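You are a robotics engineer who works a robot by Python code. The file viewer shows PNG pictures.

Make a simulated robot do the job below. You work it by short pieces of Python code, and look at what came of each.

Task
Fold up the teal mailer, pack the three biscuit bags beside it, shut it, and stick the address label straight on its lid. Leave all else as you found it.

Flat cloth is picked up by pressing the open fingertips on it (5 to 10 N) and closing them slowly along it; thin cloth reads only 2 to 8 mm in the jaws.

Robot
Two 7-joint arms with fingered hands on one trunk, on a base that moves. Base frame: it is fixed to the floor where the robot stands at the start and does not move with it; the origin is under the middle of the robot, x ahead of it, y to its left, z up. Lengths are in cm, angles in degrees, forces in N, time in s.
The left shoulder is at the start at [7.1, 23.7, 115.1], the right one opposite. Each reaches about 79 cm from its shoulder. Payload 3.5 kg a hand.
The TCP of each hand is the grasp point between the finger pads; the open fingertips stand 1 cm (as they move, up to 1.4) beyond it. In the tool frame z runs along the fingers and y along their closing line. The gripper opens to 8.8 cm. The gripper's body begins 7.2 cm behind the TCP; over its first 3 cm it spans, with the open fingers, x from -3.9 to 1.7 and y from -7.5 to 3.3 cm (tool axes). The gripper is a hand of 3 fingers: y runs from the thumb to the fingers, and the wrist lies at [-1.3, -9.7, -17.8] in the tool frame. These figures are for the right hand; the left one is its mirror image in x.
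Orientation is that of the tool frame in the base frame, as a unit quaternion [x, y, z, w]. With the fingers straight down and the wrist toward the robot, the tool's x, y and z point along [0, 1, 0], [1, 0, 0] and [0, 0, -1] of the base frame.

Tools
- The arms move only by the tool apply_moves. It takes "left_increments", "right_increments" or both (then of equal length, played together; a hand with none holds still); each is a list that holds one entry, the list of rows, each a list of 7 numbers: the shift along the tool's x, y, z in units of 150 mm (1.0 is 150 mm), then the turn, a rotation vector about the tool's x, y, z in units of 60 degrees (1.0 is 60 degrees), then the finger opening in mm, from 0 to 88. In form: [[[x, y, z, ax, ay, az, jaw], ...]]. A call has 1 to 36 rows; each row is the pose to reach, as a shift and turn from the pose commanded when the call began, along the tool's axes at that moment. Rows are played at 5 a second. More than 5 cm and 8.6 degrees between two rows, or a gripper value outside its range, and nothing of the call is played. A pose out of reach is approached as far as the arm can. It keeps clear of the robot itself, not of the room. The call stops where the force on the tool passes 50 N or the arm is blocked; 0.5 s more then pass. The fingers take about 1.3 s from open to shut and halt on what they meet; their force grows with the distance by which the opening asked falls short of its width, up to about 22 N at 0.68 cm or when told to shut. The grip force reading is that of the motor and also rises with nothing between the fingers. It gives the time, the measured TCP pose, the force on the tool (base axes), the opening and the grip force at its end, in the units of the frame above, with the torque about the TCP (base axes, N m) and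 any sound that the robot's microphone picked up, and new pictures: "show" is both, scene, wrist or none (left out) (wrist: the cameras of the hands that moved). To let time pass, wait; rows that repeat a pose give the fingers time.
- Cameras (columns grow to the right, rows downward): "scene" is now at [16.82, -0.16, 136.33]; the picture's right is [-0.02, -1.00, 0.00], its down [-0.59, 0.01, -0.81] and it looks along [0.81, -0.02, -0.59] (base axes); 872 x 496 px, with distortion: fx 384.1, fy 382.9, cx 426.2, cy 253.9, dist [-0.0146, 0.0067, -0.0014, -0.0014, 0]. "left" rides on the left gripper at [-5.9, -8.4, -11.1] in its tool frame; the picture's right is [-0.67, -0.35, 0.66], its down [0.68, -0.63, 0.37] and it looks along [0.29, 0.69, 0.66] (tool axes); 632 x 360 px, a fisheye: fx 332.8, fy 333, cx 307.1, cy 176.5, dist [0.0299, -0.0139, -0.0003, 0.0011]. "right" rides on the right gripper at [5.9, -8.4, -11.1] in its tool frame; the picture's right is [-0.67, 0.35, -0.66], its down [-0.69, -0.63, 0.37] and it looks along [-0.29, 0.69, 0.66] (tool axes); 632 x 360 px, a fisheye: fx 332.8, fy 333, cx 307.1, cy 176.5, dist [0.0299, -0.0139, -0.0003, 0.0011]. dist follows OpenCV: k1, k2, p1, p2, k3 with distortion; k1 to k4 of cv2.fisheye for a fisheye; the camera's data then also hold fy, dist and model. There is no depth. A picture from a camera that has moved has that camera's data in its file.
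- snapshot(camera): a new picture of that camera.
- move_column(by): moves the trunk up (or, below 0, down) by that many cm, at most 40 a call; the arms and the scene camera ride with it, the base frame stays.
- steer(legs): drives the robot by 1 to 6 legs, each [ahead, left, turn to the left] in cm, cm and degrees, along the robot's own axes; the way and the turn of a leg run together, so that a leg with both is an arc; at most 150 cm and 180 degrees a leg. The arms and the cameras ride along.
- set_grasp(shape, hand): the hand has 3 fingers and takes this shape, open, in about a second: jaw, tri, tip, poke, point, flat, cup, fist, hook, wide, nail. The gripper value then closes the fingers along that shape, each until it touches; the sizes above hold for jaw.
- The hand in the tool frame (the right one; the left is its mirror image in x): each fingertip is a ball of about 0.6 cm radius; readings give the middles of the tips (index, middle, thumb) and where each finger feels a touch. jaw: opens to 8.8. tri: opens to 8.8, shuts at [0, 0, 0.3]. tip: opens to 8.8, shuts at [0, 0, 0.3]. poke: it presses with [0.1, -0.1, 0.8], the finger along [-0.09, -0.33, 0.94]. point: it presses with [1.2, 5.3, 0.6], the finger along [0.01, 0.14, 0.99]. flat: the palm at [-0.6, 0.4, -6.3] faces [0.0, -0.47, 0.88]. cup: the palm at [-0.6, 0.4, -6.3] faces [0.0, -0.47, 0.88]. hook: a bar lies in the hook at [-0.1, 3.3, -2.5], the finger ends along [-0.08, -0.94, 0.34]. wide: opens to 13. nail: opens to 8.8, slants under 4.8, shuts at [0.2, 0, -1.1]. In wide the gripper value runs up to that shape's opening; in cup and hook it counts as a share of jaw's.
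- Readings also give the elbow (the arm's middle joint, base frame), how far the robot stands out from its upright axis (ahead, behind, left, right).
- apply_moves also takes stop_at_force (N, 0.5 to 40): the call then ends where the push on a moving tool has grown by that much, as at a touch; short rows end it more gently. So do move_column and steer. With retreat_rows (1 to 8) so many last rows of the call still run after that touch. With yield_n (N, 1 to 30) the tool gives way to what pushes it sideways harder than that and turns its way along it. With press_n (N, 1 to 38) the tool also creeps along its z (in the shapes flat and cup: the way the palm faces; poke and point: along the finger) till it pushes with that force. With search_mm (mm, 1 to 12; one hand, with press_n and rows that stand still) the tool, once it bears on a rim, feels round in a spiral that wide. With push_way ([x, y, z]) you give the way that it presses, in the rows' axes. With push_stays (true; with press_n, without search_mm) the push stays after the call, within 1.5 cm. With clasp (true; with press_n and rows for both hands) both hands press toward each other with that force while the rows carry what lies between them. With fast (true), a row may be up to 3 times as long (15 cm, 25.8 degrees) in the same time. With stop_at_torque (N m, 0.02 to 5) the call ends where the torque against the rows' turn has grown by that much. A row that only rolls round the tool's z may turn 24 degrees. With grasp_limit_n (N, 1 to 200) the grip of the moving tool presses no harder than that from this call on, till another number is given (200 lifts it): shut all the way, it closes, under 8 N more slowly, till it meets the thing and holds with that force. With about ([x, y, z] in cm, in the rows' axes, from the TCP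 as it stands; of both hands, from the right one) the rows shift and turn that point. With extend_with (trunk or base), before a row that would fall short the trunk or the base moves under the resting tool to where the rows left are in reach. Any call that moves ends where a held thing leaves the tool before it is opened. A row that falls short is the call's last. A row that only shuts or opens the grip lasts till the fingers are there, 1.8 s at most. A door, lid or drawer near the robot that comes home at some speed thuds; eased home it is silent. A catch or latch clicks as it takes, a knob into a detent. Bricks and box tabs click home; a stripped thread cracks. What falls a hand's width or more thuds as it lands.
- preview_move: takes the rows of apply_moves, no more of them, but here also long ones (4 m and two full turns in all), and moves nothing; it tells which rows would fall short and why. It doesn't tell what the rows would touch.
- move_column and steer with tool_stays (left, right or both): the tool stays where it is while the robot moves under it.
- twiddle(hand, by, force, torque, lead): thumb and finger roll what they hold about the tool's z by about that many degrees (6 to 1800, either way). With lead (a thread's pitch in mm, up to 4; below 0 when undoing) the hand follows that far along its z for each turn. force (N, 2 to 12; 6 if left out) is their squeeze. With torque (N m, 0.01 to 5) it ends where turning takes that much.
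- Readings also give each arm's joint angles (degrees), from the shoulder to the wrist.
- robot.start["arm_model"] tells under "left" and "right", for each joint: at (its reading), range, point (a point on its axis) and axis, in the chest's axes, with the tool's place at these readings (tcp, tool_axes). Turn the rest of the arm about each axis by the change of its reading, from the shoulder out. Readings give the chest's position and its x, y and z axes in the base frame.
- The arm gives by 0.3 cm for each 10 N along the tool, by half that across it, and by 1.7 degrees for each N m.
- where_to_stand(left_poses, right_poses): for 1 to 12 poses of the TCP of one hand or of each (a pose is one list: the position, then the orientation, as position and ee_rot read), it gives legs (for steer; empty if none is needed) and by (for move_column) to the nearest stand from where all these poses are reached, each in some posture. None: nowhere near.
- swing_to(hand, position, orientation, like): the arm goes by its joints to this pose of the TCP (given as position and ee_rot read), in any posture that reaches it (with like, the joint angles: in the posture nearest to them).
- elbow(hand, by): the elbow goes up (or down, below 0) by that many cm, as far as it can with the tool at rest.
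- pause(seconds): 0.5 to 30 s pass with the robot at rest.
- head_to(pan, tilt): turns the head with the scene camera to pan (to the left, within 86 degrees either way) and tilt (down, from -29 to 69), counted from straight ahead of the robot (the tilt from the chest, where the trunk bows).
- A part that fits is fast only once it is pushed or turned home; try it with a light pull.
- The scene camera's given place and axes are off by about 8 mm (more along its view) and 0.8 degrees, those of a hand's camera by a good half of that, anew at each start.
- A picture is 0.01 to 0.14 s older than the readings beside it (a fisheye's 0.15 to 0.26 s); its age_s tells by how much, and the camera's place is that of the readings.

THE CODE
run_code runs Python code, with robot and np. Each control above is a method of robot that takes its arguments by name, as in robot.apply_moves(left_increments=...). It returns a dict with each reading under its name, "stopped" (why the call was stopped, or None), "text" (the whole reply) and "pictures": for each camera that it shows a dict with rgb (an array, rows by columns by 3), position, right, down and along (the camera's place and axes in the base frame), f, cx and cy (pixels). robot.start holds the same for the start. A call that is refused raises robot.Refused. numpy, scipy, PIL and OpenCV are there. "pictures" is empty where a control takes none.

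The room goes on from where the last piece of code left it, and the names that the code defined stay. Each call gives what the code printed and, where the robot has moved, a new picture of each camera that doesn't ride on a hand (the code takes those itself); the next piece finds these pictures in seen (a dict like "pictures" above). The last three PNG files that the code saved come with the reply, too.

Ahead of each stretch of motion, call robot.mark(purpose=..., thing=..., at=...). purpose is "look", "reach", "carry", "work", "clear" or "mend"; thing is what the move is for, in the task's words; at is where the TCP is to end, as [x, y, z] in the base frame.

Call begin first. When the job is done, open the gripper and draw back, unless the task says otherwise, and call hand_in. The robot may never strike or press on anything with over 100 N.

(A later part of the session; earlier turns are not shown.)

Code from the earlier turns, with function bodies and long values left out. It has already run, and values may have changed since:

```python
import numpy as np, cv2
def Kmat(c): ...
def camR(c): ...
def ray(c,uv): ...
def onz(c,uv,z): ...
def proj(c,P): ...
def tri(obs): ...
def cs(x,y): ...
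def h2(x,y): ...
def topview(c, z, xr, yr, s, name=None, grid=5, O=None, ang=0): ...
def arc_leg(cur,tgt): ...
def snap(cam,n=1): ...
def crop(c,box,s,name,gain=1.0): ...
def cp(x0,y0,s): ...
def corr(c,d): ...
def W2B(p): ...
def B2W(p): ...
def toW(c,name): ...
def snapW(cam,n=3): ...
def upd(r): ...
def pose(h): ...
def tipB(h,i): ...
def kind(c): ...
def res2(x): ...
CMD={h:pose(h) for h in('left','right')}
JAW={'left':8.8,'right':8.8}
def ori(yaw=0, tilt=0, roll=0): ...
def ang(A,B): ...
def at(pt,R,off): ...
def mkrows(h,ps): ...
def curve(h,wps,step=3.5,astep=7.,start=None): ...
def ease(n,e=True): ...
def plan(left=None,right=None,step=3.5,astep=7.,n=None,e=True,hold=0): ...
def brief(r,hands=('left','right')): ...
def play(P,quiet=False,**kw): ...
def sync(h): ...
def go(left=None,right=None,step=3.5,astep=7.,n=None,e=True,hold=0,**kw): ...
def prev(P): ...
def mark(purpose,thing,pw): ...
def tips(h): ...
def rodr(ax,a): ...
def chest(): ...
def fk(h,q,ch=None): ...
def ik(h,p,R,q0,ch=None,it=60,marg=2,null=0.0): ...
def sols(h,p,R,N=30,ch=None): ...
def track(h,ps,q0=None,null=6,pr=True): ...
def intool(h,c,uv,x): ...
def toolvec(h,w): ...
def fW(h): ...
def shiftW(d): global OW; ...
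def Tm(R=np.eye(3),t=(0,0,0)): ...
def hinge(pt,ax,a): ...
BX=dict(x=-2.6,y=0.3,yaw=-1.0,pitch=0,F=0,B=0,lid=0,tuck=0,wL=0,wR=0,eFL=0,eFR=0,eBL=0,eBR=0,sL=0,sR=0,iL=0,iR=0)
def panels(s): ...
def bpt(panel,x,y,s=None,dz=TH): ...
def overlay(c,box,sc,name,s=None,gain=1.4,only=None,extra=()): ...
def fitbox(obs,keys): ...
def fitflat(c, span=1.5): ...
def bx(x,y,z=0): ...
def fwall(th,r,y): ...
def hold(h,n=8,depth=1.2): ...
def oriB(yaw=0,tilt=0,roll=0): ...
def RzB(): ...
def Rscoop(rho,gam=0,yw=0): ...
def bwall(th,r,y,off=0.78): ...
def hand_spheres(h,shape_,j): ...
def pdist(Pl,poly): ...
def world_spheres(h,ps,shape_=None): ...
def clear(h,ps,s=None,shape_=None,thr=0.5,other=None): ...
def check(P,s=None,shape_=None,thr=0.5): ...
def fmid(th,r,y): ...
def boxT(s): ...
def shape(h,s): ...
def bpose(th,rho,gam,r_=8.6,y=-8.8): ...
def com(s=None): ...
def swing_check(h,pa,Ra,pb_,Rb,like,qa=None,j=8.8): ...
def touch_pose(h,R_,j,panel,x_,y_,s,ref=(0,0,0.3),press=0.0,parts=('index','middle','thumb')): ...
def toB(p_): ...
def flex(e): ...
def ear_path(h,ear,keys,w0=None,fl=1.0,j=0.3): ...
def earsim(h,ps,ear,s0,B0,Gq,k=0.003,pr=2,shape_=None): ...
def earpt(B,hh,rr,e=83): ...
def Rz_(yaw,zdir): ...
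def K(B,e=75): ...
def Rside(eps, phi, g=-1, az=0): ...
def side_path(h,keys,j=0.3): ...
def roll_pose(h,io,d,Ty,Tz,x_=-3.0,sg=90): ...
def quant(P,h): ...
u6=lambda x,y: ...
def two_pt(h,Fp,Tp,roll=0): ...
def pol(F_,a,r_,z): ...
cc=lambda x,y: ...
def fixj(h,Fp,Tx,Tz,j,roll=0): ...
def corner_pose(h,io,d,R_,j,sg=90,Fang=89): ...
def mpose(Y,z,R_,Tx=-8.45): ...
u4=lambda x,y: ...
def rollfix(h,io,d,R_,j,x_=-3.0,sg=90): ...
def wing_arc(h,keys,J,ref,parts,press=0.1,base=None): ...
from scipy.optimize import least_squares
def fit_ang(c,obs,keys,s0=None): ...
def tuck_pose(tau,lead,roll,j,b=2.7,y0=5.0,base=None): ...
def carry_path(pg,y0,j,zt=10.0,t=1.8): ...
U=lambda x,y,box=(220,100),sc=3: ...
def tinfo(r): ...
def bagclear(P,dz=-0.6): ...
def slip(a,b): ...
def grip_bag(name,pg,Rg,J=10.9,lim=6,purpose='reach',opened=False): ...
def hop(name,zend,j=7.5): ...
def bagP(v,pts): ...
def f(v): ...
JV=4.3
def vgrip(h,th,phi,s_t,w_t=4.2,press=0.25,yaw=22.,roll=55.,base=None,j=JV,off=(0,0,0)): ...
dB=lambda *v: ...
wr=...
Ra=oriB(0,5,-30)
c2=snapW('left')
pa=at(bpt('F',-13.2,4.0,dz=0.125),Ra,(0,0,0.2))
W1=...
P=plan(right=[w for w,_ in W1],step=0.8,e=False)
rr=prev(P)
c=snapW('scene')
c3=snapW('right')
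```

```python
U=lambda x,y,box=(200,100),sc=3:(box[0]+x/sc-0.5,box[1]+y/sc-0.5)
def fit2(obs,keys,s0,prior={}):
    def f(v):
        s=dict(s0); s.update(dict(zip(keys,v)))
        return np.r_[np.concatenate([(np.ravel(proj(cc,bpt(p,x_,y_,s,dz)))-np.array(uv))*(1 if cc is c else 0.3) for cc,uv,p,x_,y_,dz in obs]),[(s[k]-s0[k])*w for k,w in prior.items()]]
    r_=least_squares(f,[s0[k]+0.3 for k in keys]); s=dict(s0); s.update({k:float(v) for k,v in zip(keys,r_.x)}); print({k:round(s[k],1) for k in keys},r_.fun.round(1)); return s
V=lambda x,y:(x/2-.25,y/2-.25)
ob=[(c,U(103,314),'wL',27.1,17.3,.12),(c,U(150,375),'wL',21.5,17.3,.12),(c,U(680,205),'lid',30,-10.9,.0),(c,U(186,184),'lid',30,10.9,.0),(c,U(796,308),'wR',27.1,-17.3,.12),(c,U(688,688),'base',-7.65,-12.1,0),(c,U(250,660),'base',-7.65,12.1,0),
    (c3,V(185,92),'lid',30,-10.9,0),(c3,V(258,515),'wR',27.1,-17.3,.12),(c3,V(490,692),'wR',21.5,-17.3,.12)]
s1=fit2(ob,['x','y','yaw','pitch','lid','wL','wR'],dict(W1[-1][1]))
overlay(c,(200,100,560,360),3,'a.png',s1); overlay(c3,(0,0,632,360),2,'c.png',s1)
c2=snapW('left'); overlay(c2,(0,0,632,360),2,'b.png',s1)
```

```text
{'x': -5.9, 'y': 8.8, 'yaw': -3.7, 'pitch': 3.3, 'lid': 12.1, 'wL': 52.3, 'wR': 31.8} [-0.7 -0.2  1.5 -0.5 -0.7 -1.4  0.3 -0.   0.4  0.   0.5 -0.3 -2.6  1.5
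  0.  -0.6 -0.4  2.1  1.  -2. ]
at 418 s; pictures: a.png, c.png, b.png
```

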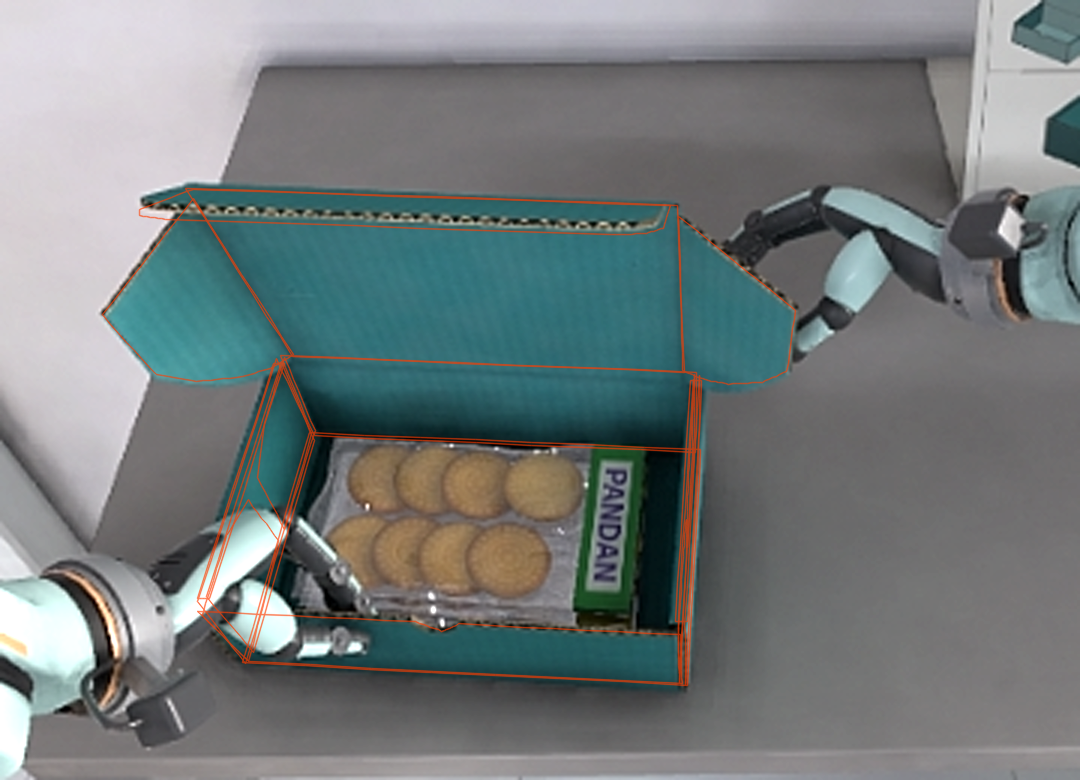

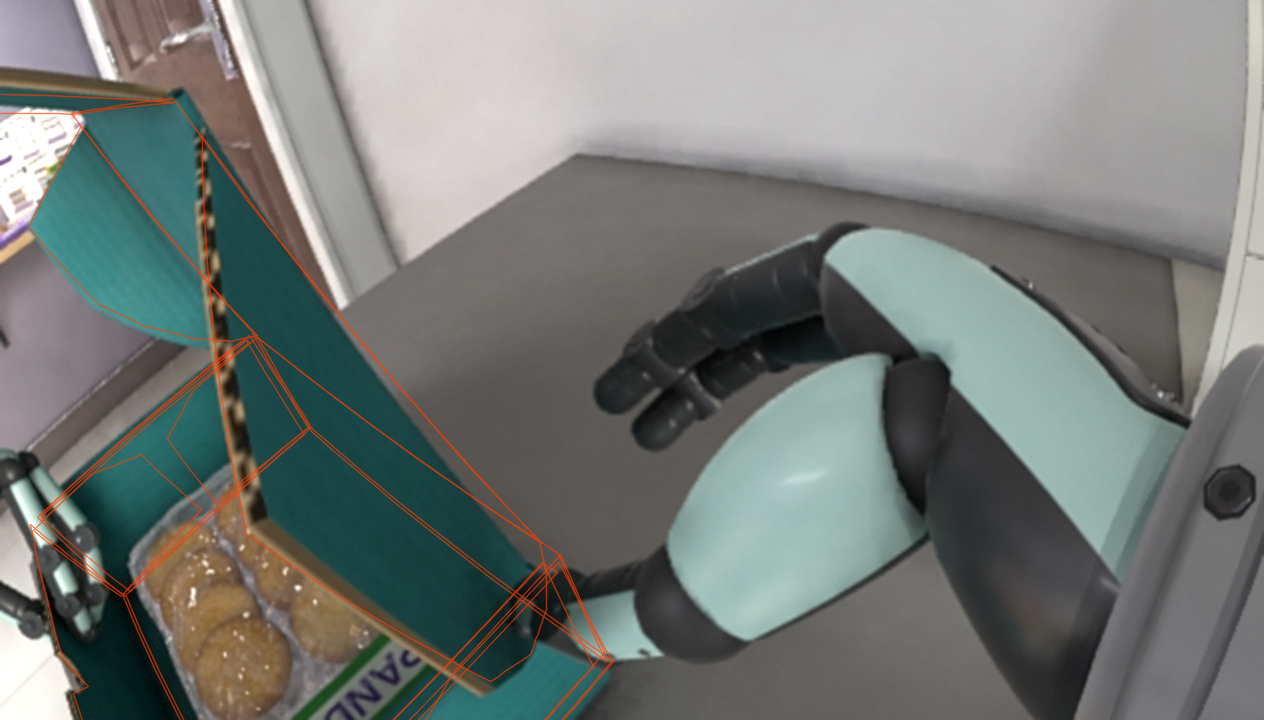

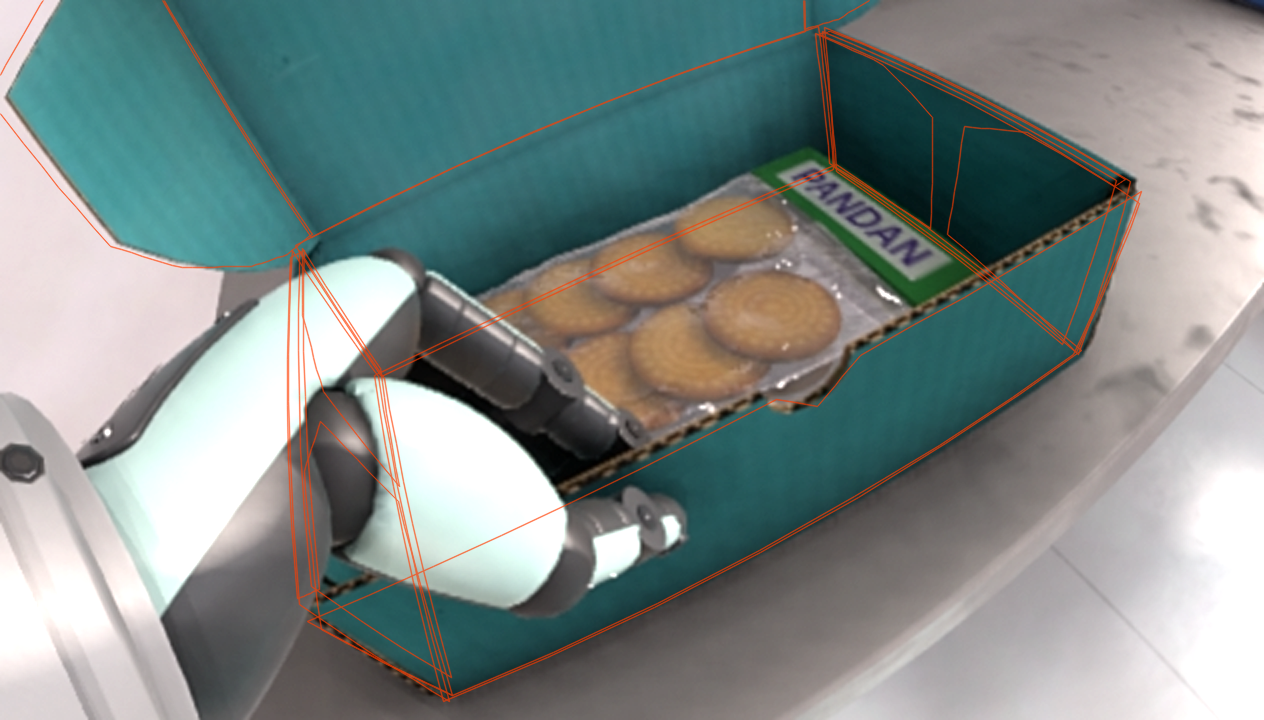

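```python
sync('right')
BX.update(x=-5.7,y=8.8,yaw=-4.2)
W2=[vgrip('right',th,phi,s_t,w_t,yaw=20,press=0.3) for th,phi,s_t,w_t in ((12,48,6.0,4.6),(11,62,6.6,4.5),(10,76,7.8,4.4),(10,89,9.2,4.3),(10,101,10.2,4.2))]
print([toB(w[0]).round(1).tolist() for w,_ in W2], toB(CMD['right'][0]).round(1))
P=plan(right=[w for w,_ in W2],step=0.9); rr=prev(P)
if 'every row is in reach' in rr['text']:
    mark('work','right lid wing of the teal mailer',W2[-1][0][0])
    r=play(P,stop_at_force=7)
print([toB(t).round(2) for t in tips('right')])
c=snapW('scene'); overlay(c,(200,100,560,360),3,'a.png',W2[-1][1])
c3=snapW('right'); overlay(c3,(0,0,632,360),2,'c.png',W2[-1][1])
c2=snapW('left'); overlay(c2,(0,0,632,360),2,'b.png',W2[-1][1])
```

```text
[[6.5, -13.6, 13.4], [5.9, -12.7, 13.9], [5.4, -11.7, 15.1], [5.1, -10.7, 16.5], [5.1, -9.8, 17.5]] [  7.6 -14.2  13. ]
every row is in reach
right fingertips at the last pose, as now bent (base frame): [[93.2, 43.6, 95.9], [93.3, 42.7, 94.8], [87.5, 43.5, 94.7]]
t 421.5 stopped: None
  right W [-1.19 -1.34 17.33] err [ 0.19  0.05 -0.16] 0.3 F [ 0.1 -2.8 -0.4] T [-0.    0.01  0.07] open 4.34 grip 0.1 q [89, 51, -96, 93, 104, 1, 45]
   left_still pressing with : 12
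   left_touch : [[-0.53, 0.05, 0.26], [1.12, -0.12, 0.24], [0.0, -0.44, 0.28]]
   right_touch : [None, None, [0.31, -2.58, 0.58]]
   right joints allow a turn about the tool's z of : [0.0, 0.0]
   stops so far : 1, the hardest at 51 N
[array([ 7.65, -8.28, 17.84]), array([ 8.06, -9.06, 16.78]), array([  2.61, -10.49,  16.78])]
at 421 s; pictures: scene, a.png, c.png, b.png
```

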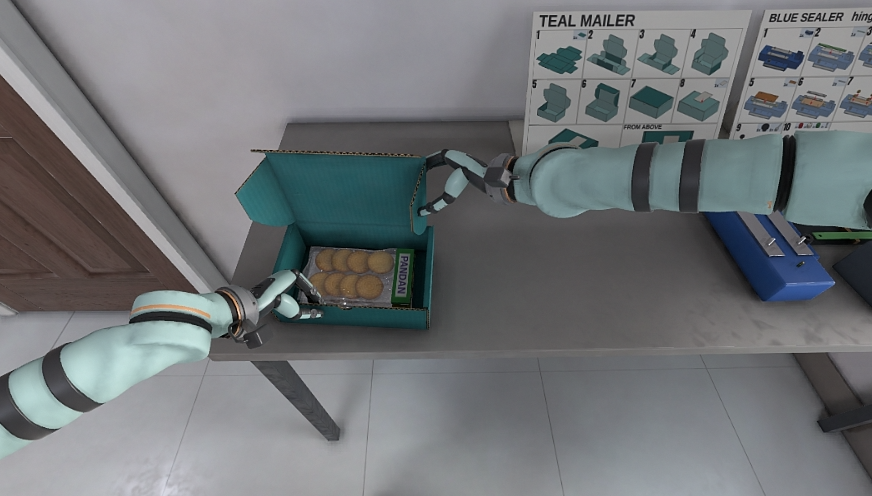

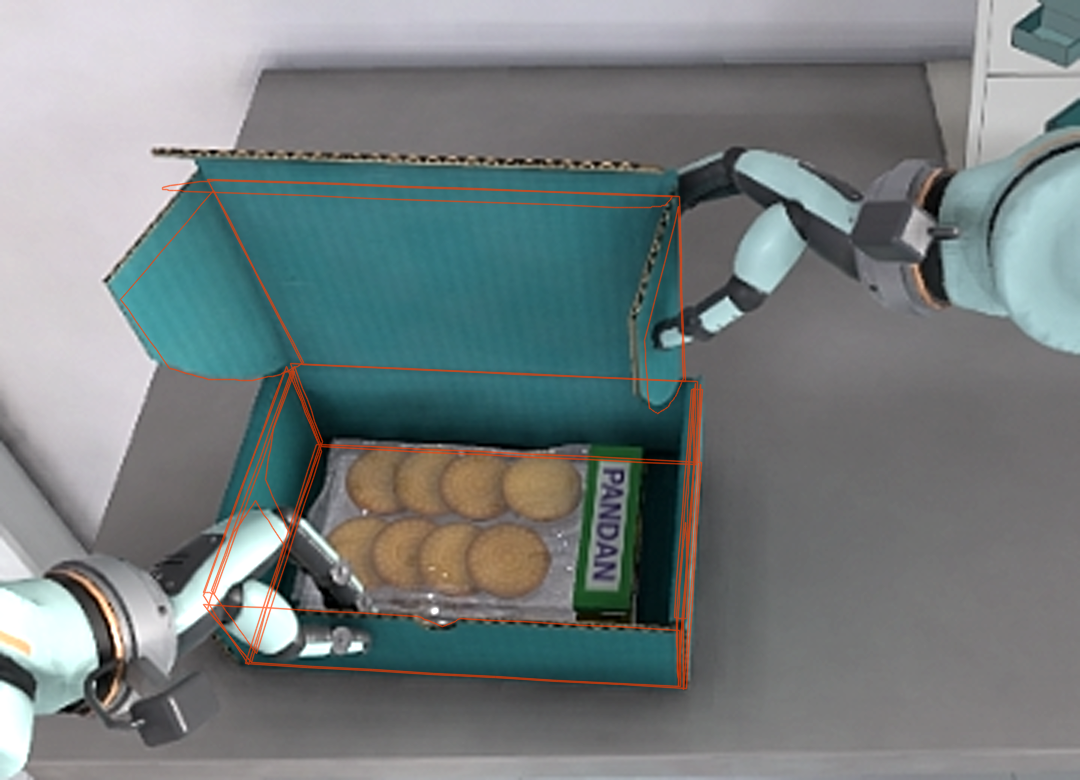

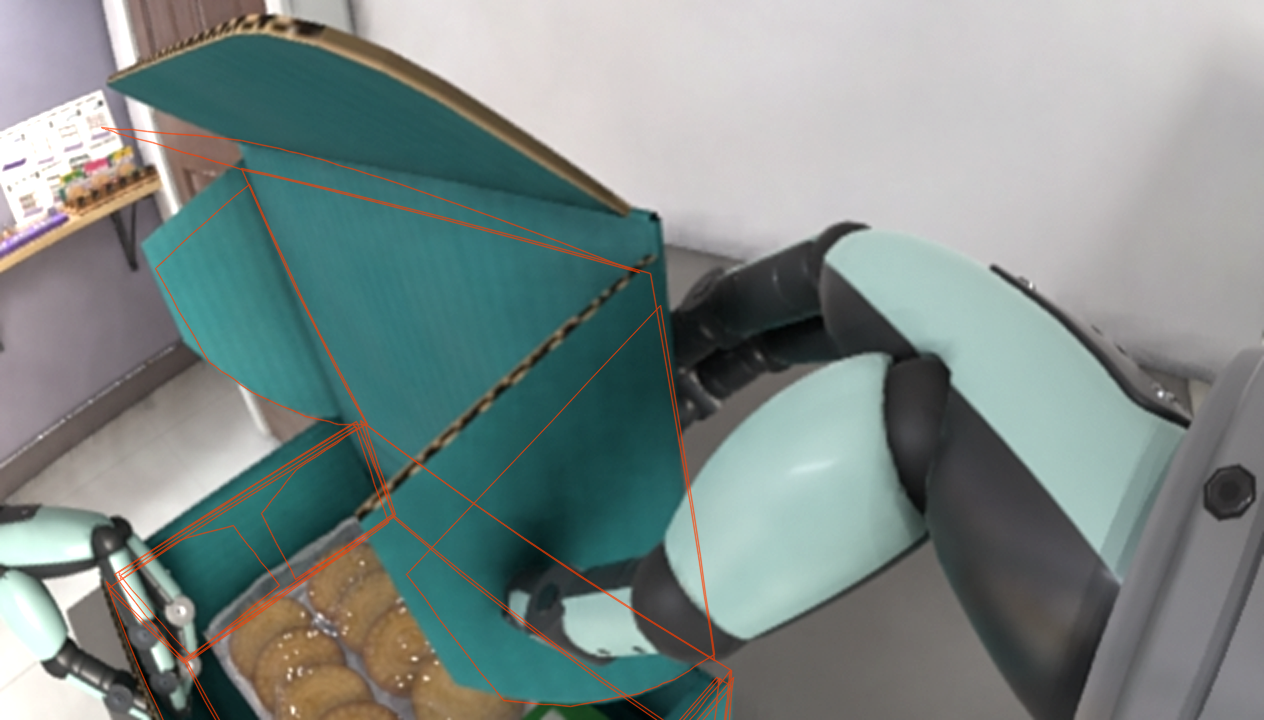

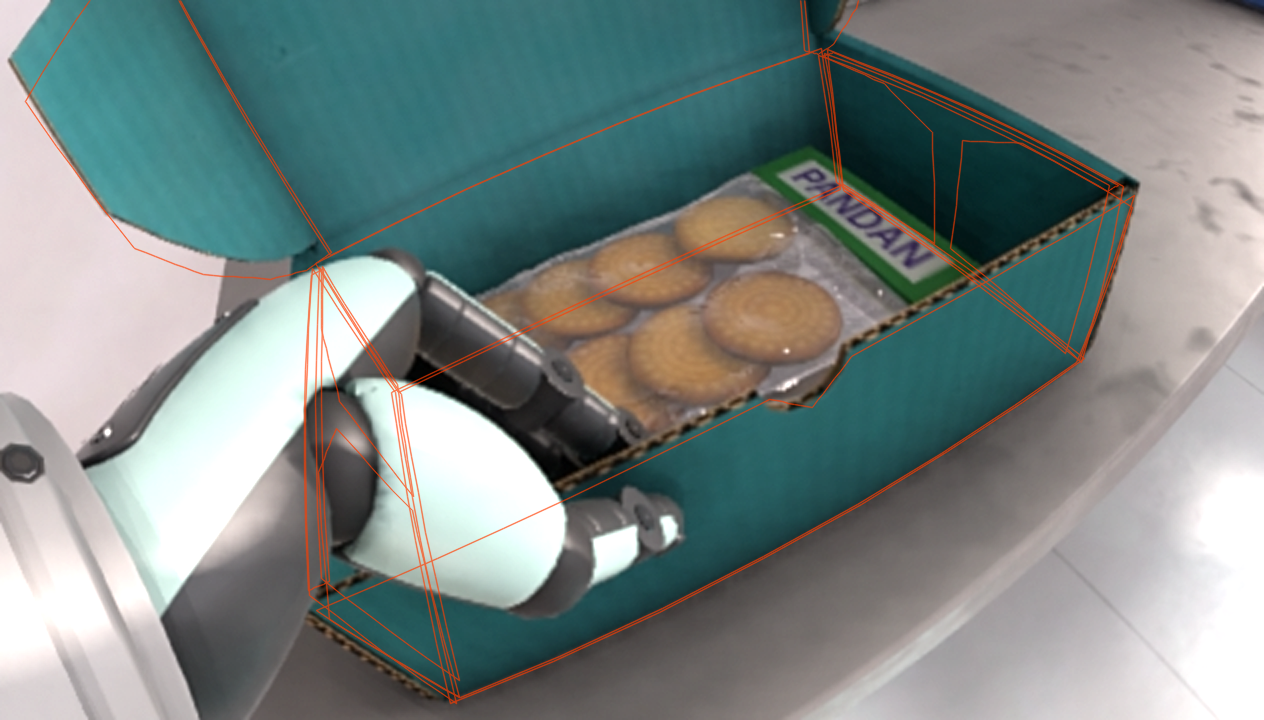

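```python
sync('right')
W3=[vgrip('right',th,phi,s_t,w_t,yaw=20,press=0.15) for th,phi,s_t,w_t in ((9,96,9.3,4.2),(8,82,8.9,4.3))]
P=plan(right=[w for w,_ in W3],step=0.7); rr=prev(P); track('right',P['right'])
if 'every row is in reach' in rr['text']:
    mark('work','right lid wing of the teal mailer',W3[-1][0][0])
    r=play(P,stop_at_force=7)
print([toB(t).round(2) for t in tips('right')])
c=snapW('scene'); overlay(c,(200,100,560,360),3,'a.png',W3[-1][1])
c3=snapW('right'); overlay(c3,(0,0,632,360),2,'c.png',W3[-1][1])
c2=snapW('left'); overlay(c2,(0,0,632,360),2,'b.png',W3[-1][1])
```

```text
every row is in reach
right fingertips at the last pose, as now bent (base frame): [[92.8, 41.9, 94.8], [92.9, 41.0, 93.7], [87.3, 41.9, 93.9]]
right maxerr 0.0 qend [ 75.  51. -77.  91. 108. -14.  39.] min [ 75.  51. -89.  91. 103. -14.  39.] max [ 84.  51. -77.  92. 108.  -4.  45.] elbow [-25. -41.  33.]
t 423.7 stopped: None
  right W [-1.16 -2.81 16.31] err [-0.18  0.16  0.02] 0.3 F [ 0.7 -1.2  0.2] T [0.   0.   0.02] open 4.35 grip 0.0 q [77, 52, -79, 92, 107, -12, 41]
   left_still pressing with : 12
   left_touch : [[-0.51, 0.02, 0.33], [1.12, -0.13, 0.22], [-0.02, -0.22, 0.23]]
   right_touch : [None, None, [0.22, -3.2, 1.0]]
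   right joints allow a turn about the tool's z of : [0.0, 0.0]
   stops so far : 1, the hardest at 51 N
[array([ 7.8 , -9.73, 16.72]), array([  8.17, -10.51,  15.64]), array([  2.63, -12.12,  15.8 ])]
at 424 s; pictures: scene, a.png, c.png, b.png
```

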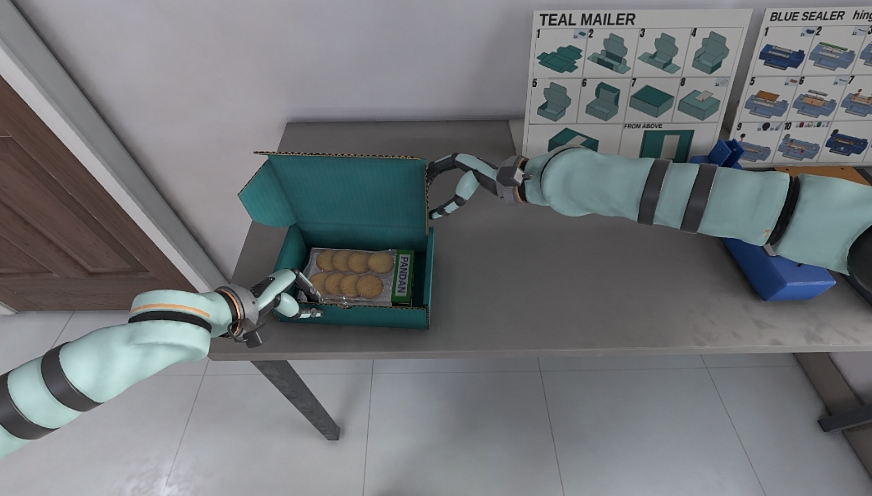

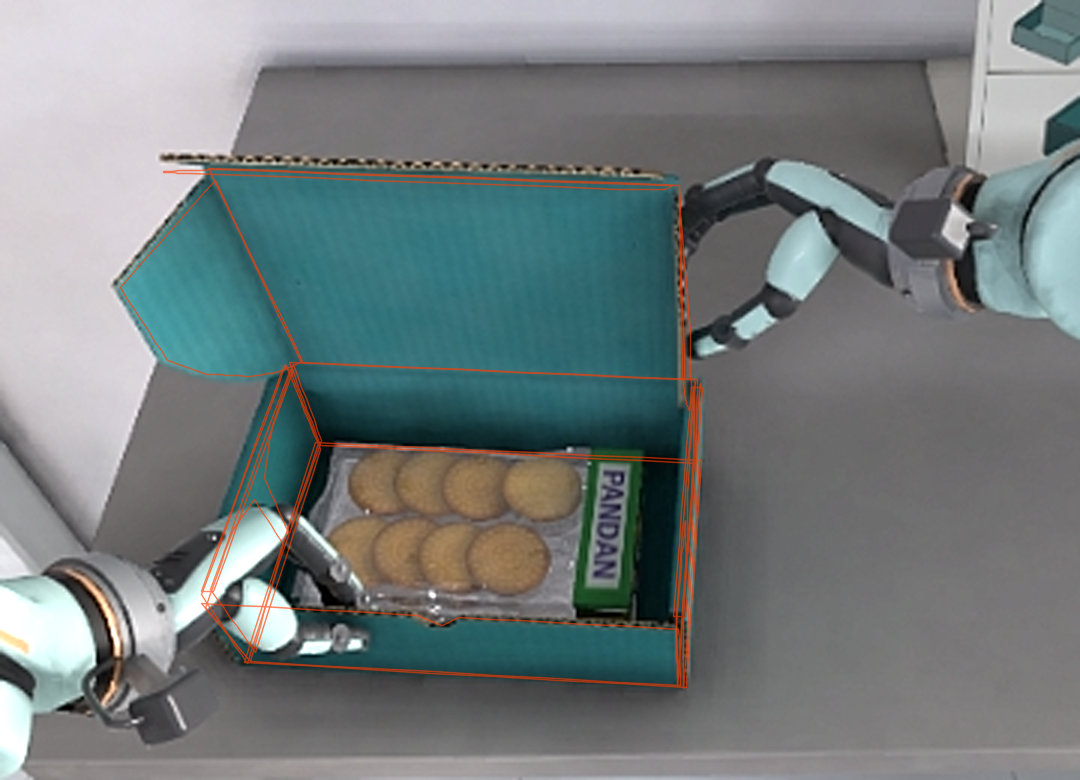

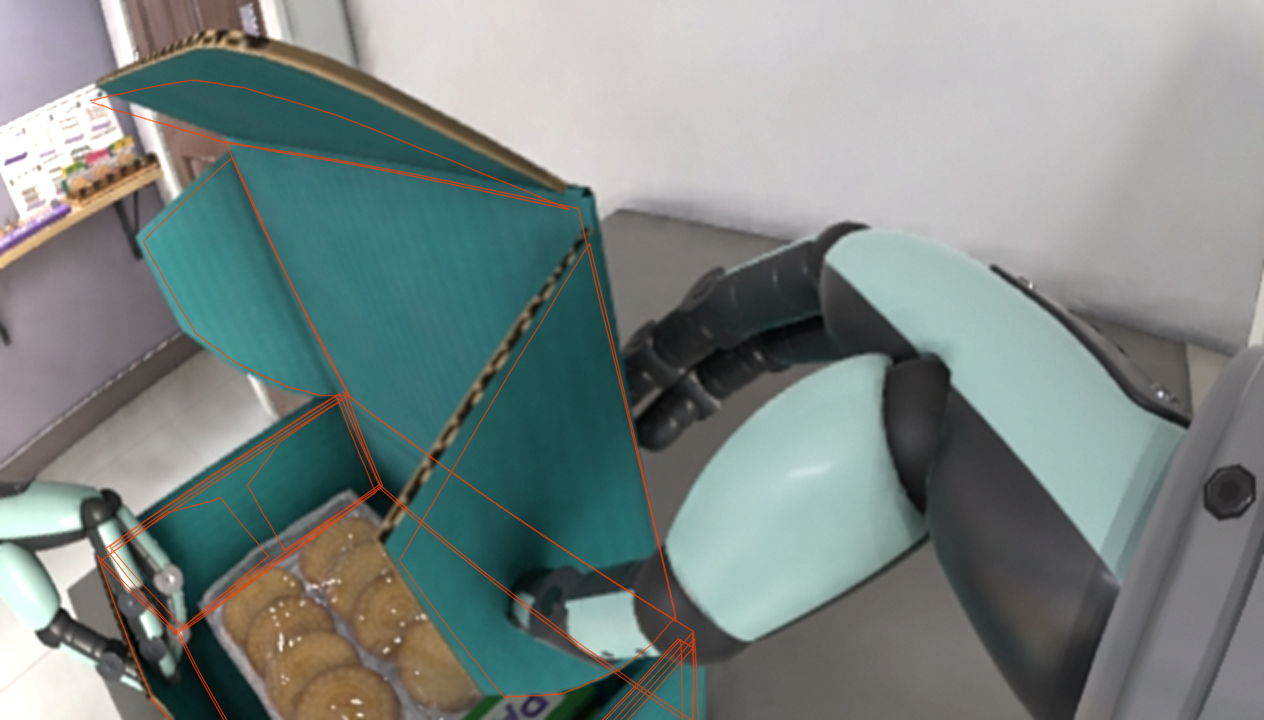

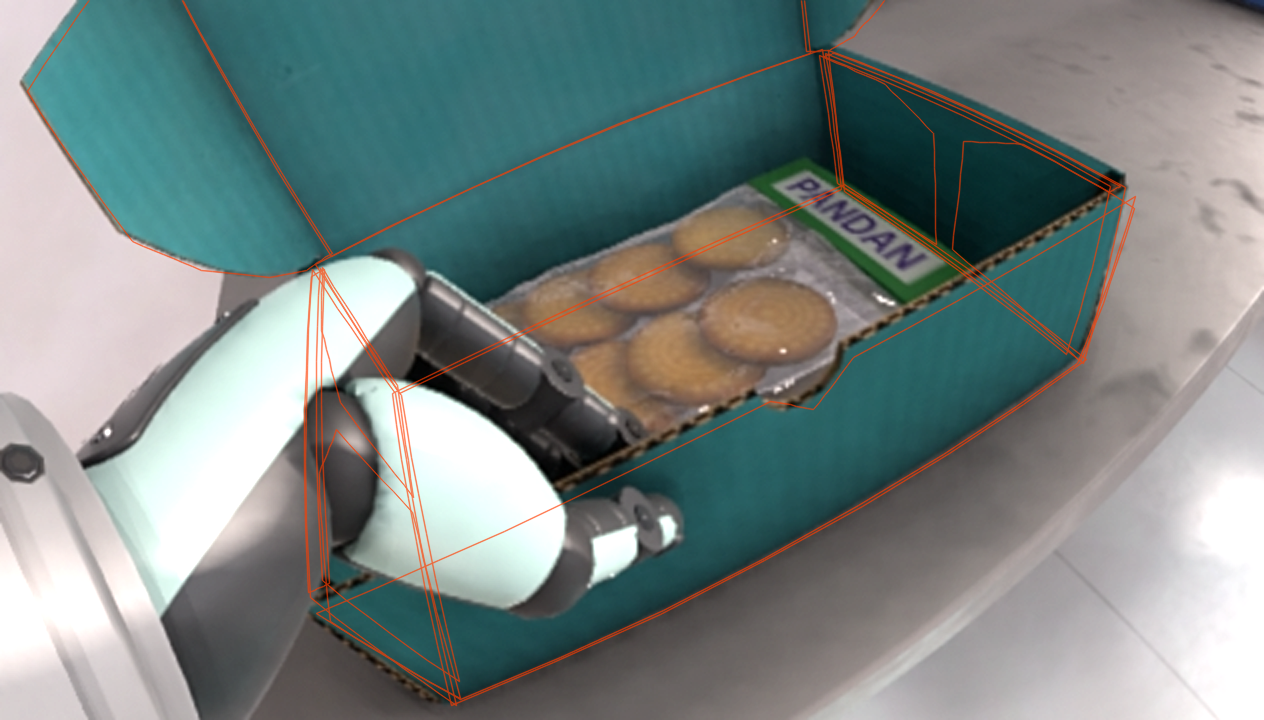

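```python
BX.update(x=-5.62,y=8.82,yaw=-4.0,lid=7.0,tuck=44,wR=84,F=86.5); sync('left'); sync('right')
pm,Rm=pose('left')
wA,_=vgrip('left',7,48,9.8,4.6,yaw=20,press=-0.5)
wl=[(pm-Rm[:,2]*3.6,Rm,2.4),(bx(-6.5,13.5,13.0),oriB(-6,3,-38),3.6),(wA[0]+dB(-4.5,7.0,0.3),oriB(-16,5,-50),JV),(wA[0]+dB(0,3.4,0.5),wA[1],JV),wA]
old=CMD['left']; CMD['left']=(pm,Rm); JAW['left']=2.4
P=plan(left=wl,step=3.2); CMD['left']=old; JAW['left']=0.0
P['left']=[(pm+[0,0,0.05],Rm,2.4)]+P['left']; quant(P,'left')
check(P,thr=0.7); rr=prev(P); q=track('left',P['left'])
def pull(ths,bias,phi=99):
    return {h:[vgrip(h,th,phi,s_t,4.15,yaw=21,press=0.25)[0] for th,s_t in zip(ths,bias)] for h in ('left','right')}
PL=pull((8,15,25,35,45,55),(9.0,8.7,8.45,8.3,8.2,8.1))
track('left',PL['left'],q); track('right',PL['right'])
prev(plan(right=PL['right'],step=1.0,astep=4));
for th,s_t in ((25,8.45),(45,8.2),(55,8.1)):
    w,s=vgrip('right',th,99,s_t,4.15,yaw=21); print(th,clear('right',w,s,thr=1.2))
```

```text
left 13 rows; near: {}
every row is in reach
left fingertips at the last pose, as now bent (base frame): [[101.5, 63.7, 95.4], [102.3, 64.4, 94.2], [101.0, 64.7, 95.0]]
left maxerr 0.0 qend [ 52.  51. -26.  59. 143. -81.  11.] min [ 22.  51. -39.  53.  47. -85.   6.] max [ 54.  84. -26. 127. 150. -26.  80.] elbow [-29.  41.  26.]
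left maxerr 0.0 qend [ 21.  31.   2.  85. 133. -68. -41.] min [ 21.  31. -26.  70. 130. -73. -41.] max [ 48.  50.   2.  86. 137. -63.  13.] elbow [-41.  37.  12.]
right maxerr 0.0 qend [  83.   45. -111.  101.   98.   55.  -23.] min [  75.   45. -114.   89.   98.  -15.  -23.] max [ 95.  50. -76. 102. 111.  55.  39.] elbow [-23. -38.  33.]
every row is in reach
right fingertips at the last pose, as now bent (base frame): [[88.0, 45.5, 91.3], [88.7, 44.3, 90.9], [84.4, 44.3, 87.0]]
25 {('index', 'lid'): 0.1, ('middle', 'lid'): 0.4, ('index', 'wR'): 1.0, ('thumb', 'wR'): -0.3}
45 {('index', 'lid'): 0.1, ('middle', 'lid'): 0.4, ('index', 'wR'): 1.0, ('thumb', 'wR'): -0.3}
55 {('index', 'lid'): 0.1, ('middle', 'lid'): 0.4, ('index', 'wR'): 1.0, ('thumb', 'wR'): -0.3, ('thumb', 'pR'): 1.0, ('thumb', 'iR'): 1.0}
at 424 s; pictures: scene
```

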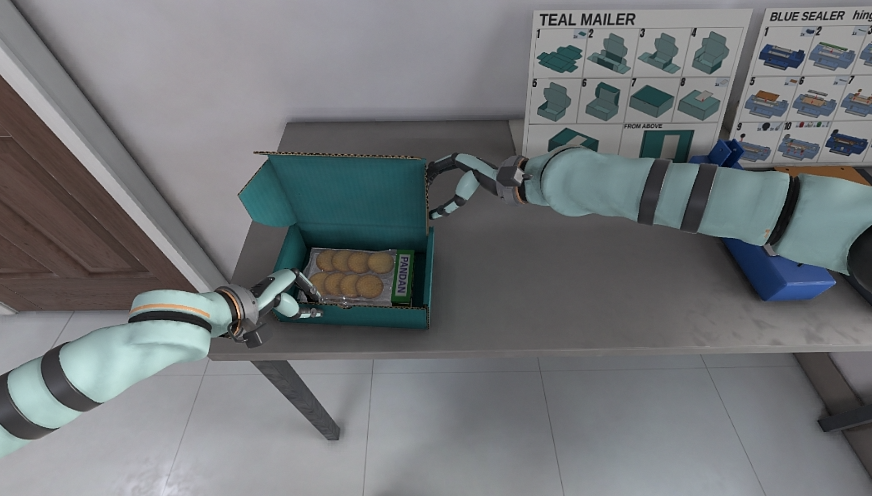

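```python
mark('reach','left lid wing of the teal mailer',wA[0])
r=play({'left':P['left'][:1]},quiet=True); sync('left')
r=play({'left':P['left'][1:]})
sync('left')
print([toB(t).round(2) for t in tips('left')])
c=snapW('scene'); overlay(c,(170,100,530,360),3,'a.png',BX)
c2=snapW('left'); overlay(c2,(0,0,632,360),2,'b.png',BX)
c3=snapW('right'); overlay(c3,(0,0,632,360),2,'c.png',BX)
```

```text
t 428.2 stopped: None
  left W [ 2.66 22.48 17.29] err [ 0.07 -0.01 -0.07] 0.2 F [ 0.8 -0.1  0.3] T [ 0.01 -0.02  0.01] open 3.95 grip 0.1 q [52, 52, -26, 61, 142, -80, 12]
   left_touch : [None, None, [-0.28, -3.02, 1.0]]
   right_touch : [None, None, [0.33, -3.24, 0.98]]
   left joints allow a turn about the tool's z of : [30.0, -120.0]
   stops so far : 1, the hardest at 51 N
[array([ 9.48, 12.88, 17.74]), array([ 9.89, 13.56, 16.5 ]), array([ 4.84, 14.85, 16.95])]
at 428 s; pictures: scene, a.png, b.png, c.png
```

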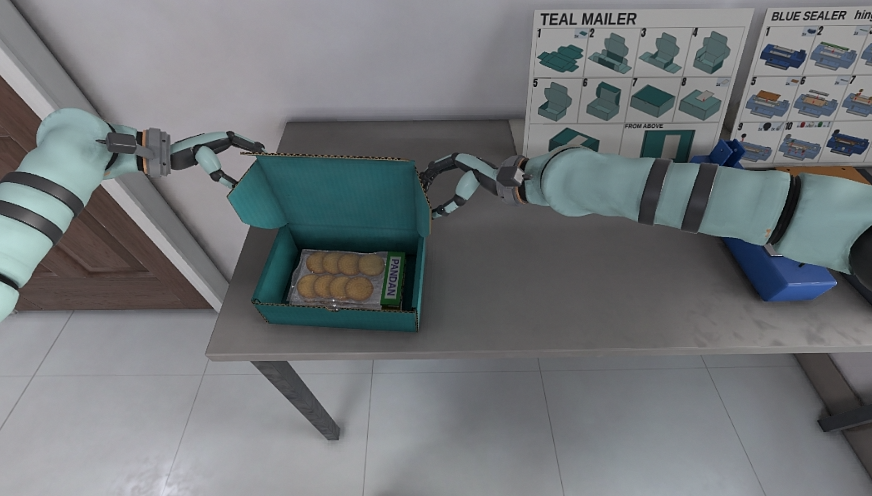

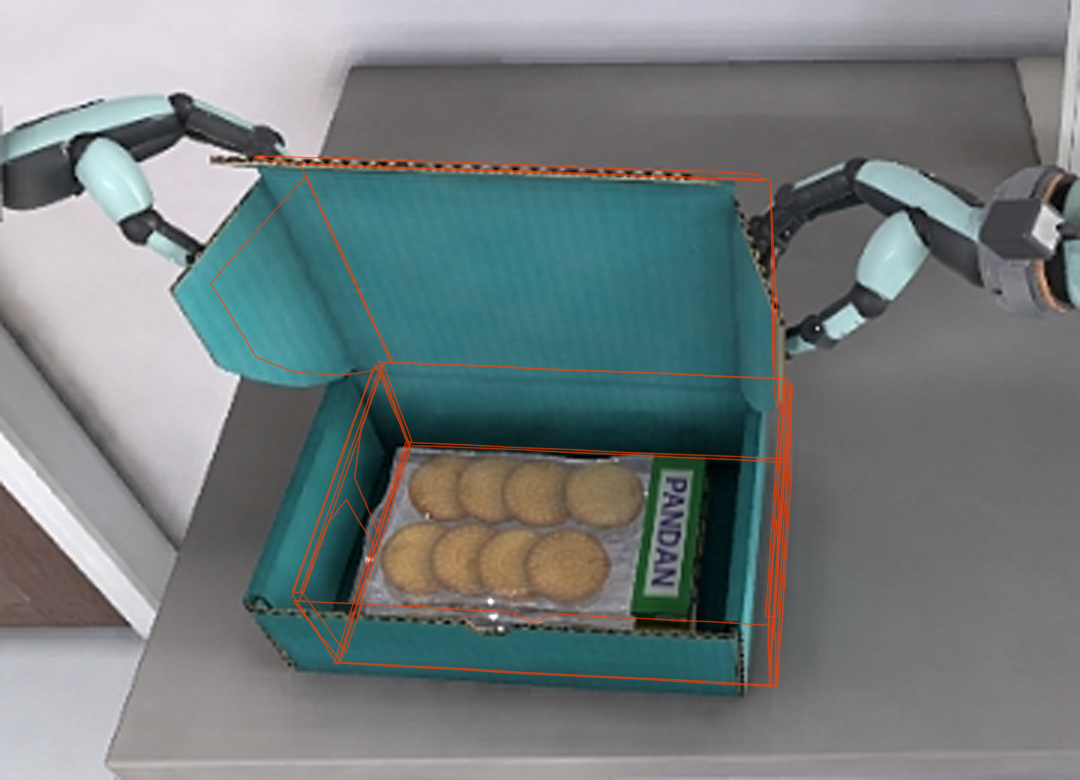

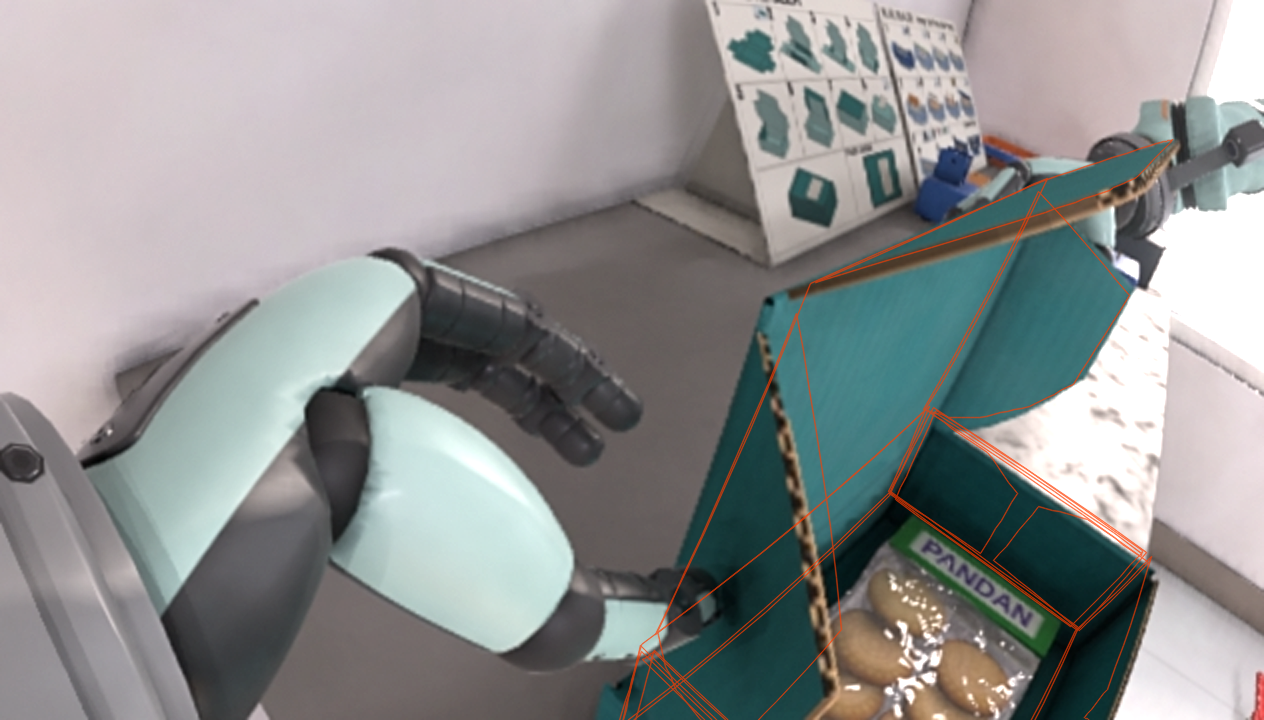

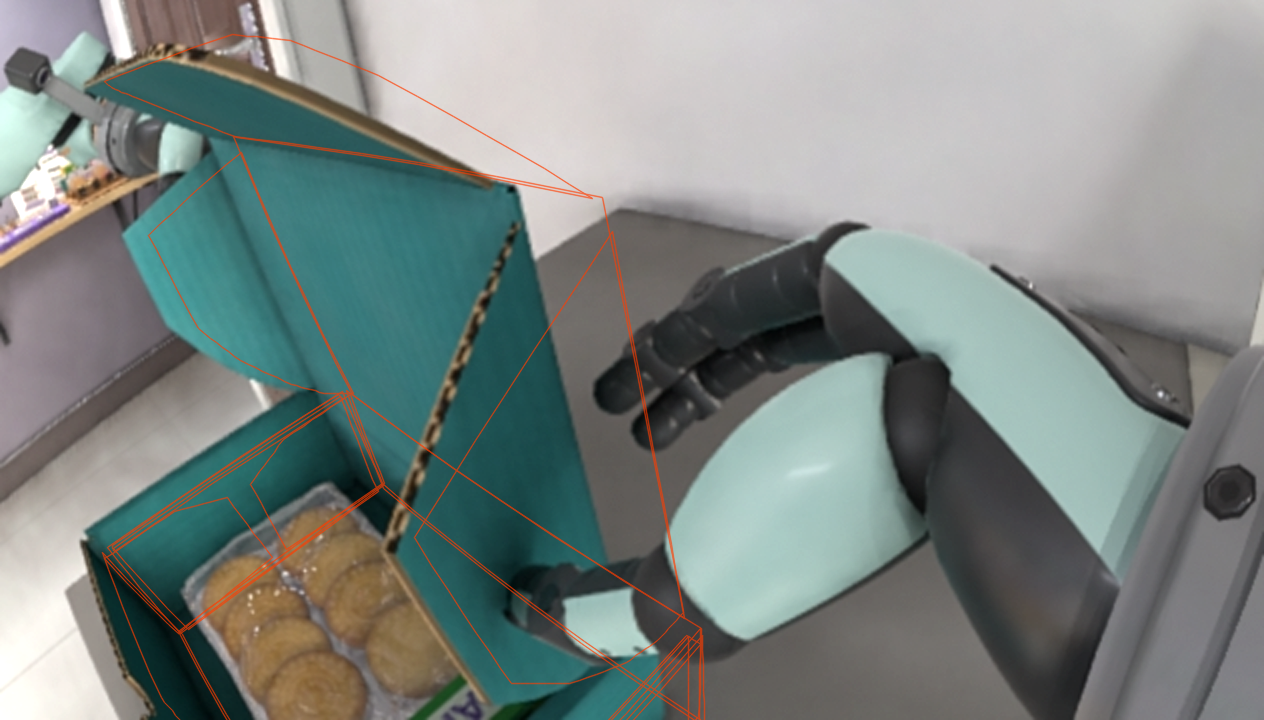

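```python
U=lambda x,y,box=(170,100),sc=3:(box[0]+x/sc-0.5,box[1]+y/sc-0.5)
ob=[(c,U(172,291),'wL',27.1,17.3,.12),(c,U(218,368),'wL',21.5,17.3,.12),(c,U(735,184),'lid',30,-10.9,.0),(c,U(260,168),'lid',30,10.9,.0),(c,U(745,696),'base',-7.65,-12.1,0),(c,U(296,670),'base',-7.65,12.1,0),(c,U(211,158),'tuck',36.3,10.0,.12),
    (c3,V(516,187),'lid',30,-10.9,0),(c3,V(388,552),'wR',27.1,-17.3,.12),(c3,V(488,700),'wR',21.5,-17.3,.12),(c3,V(124,238),'wL',27.1,17.3,.12),(c3,V(168,328),'wL',21.5,17.3,.12),
    (c2,V(768,298),'lid',30,10.9,0),(c2,V(836,694),'wL',27.1,17.3,.12),(c2,V(1136,290),'wR',27.1,-17.3,.12)]
s1=fit2(ob,['x','y','yaw','lid','wL','wR','tuck'],dict(BX))
BX.update(s1)
overlay(c,(170,100,530,360),3,'a.png',s1); overlay(c3,(0,0,632,360),2,'c.png',s1); overlay(c2,(0,0,632,360),2,'b.png',s1)
for h in ('left','right'): print(h,[toB(t).round(2) for t in tips(h)],clear(h,(*pose(h),JAW[h]),thr=0.5))
```

```text
{'x': -6.3, 'y': 10.6, 'yaw': -4.6, 'lid': 6.3, 'wL': 57.3, 'wR': 69.5, 'tuck': 44.4} [ 0.9  0.4  2.1 -0.1 -0.6  0.3  0.8 -0.9 -0.4  2.2  0.4  1.3 -1.2  0.1
  1.   0.6  0.3 -0.9  0.7 -1.   1.  -0.3  1.7 -0.1  0.7  1.5 -1.1  1.6
  0.1  1.1]
left [array([10.13, 11.25, 17.74]), array([10.54, 11.93, 16.5 ]), array([ 5.47, 13.16, 16.95])] {('thumb', 'wL'): 0.2}
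right [array([  8.89, -11.35,  16.52]), array([  9.26, -12.13,  15.45]), array([  3.85, -13.67,  15.71])] {}
at 428 s; pictures: a.png, c.png, b.png
```

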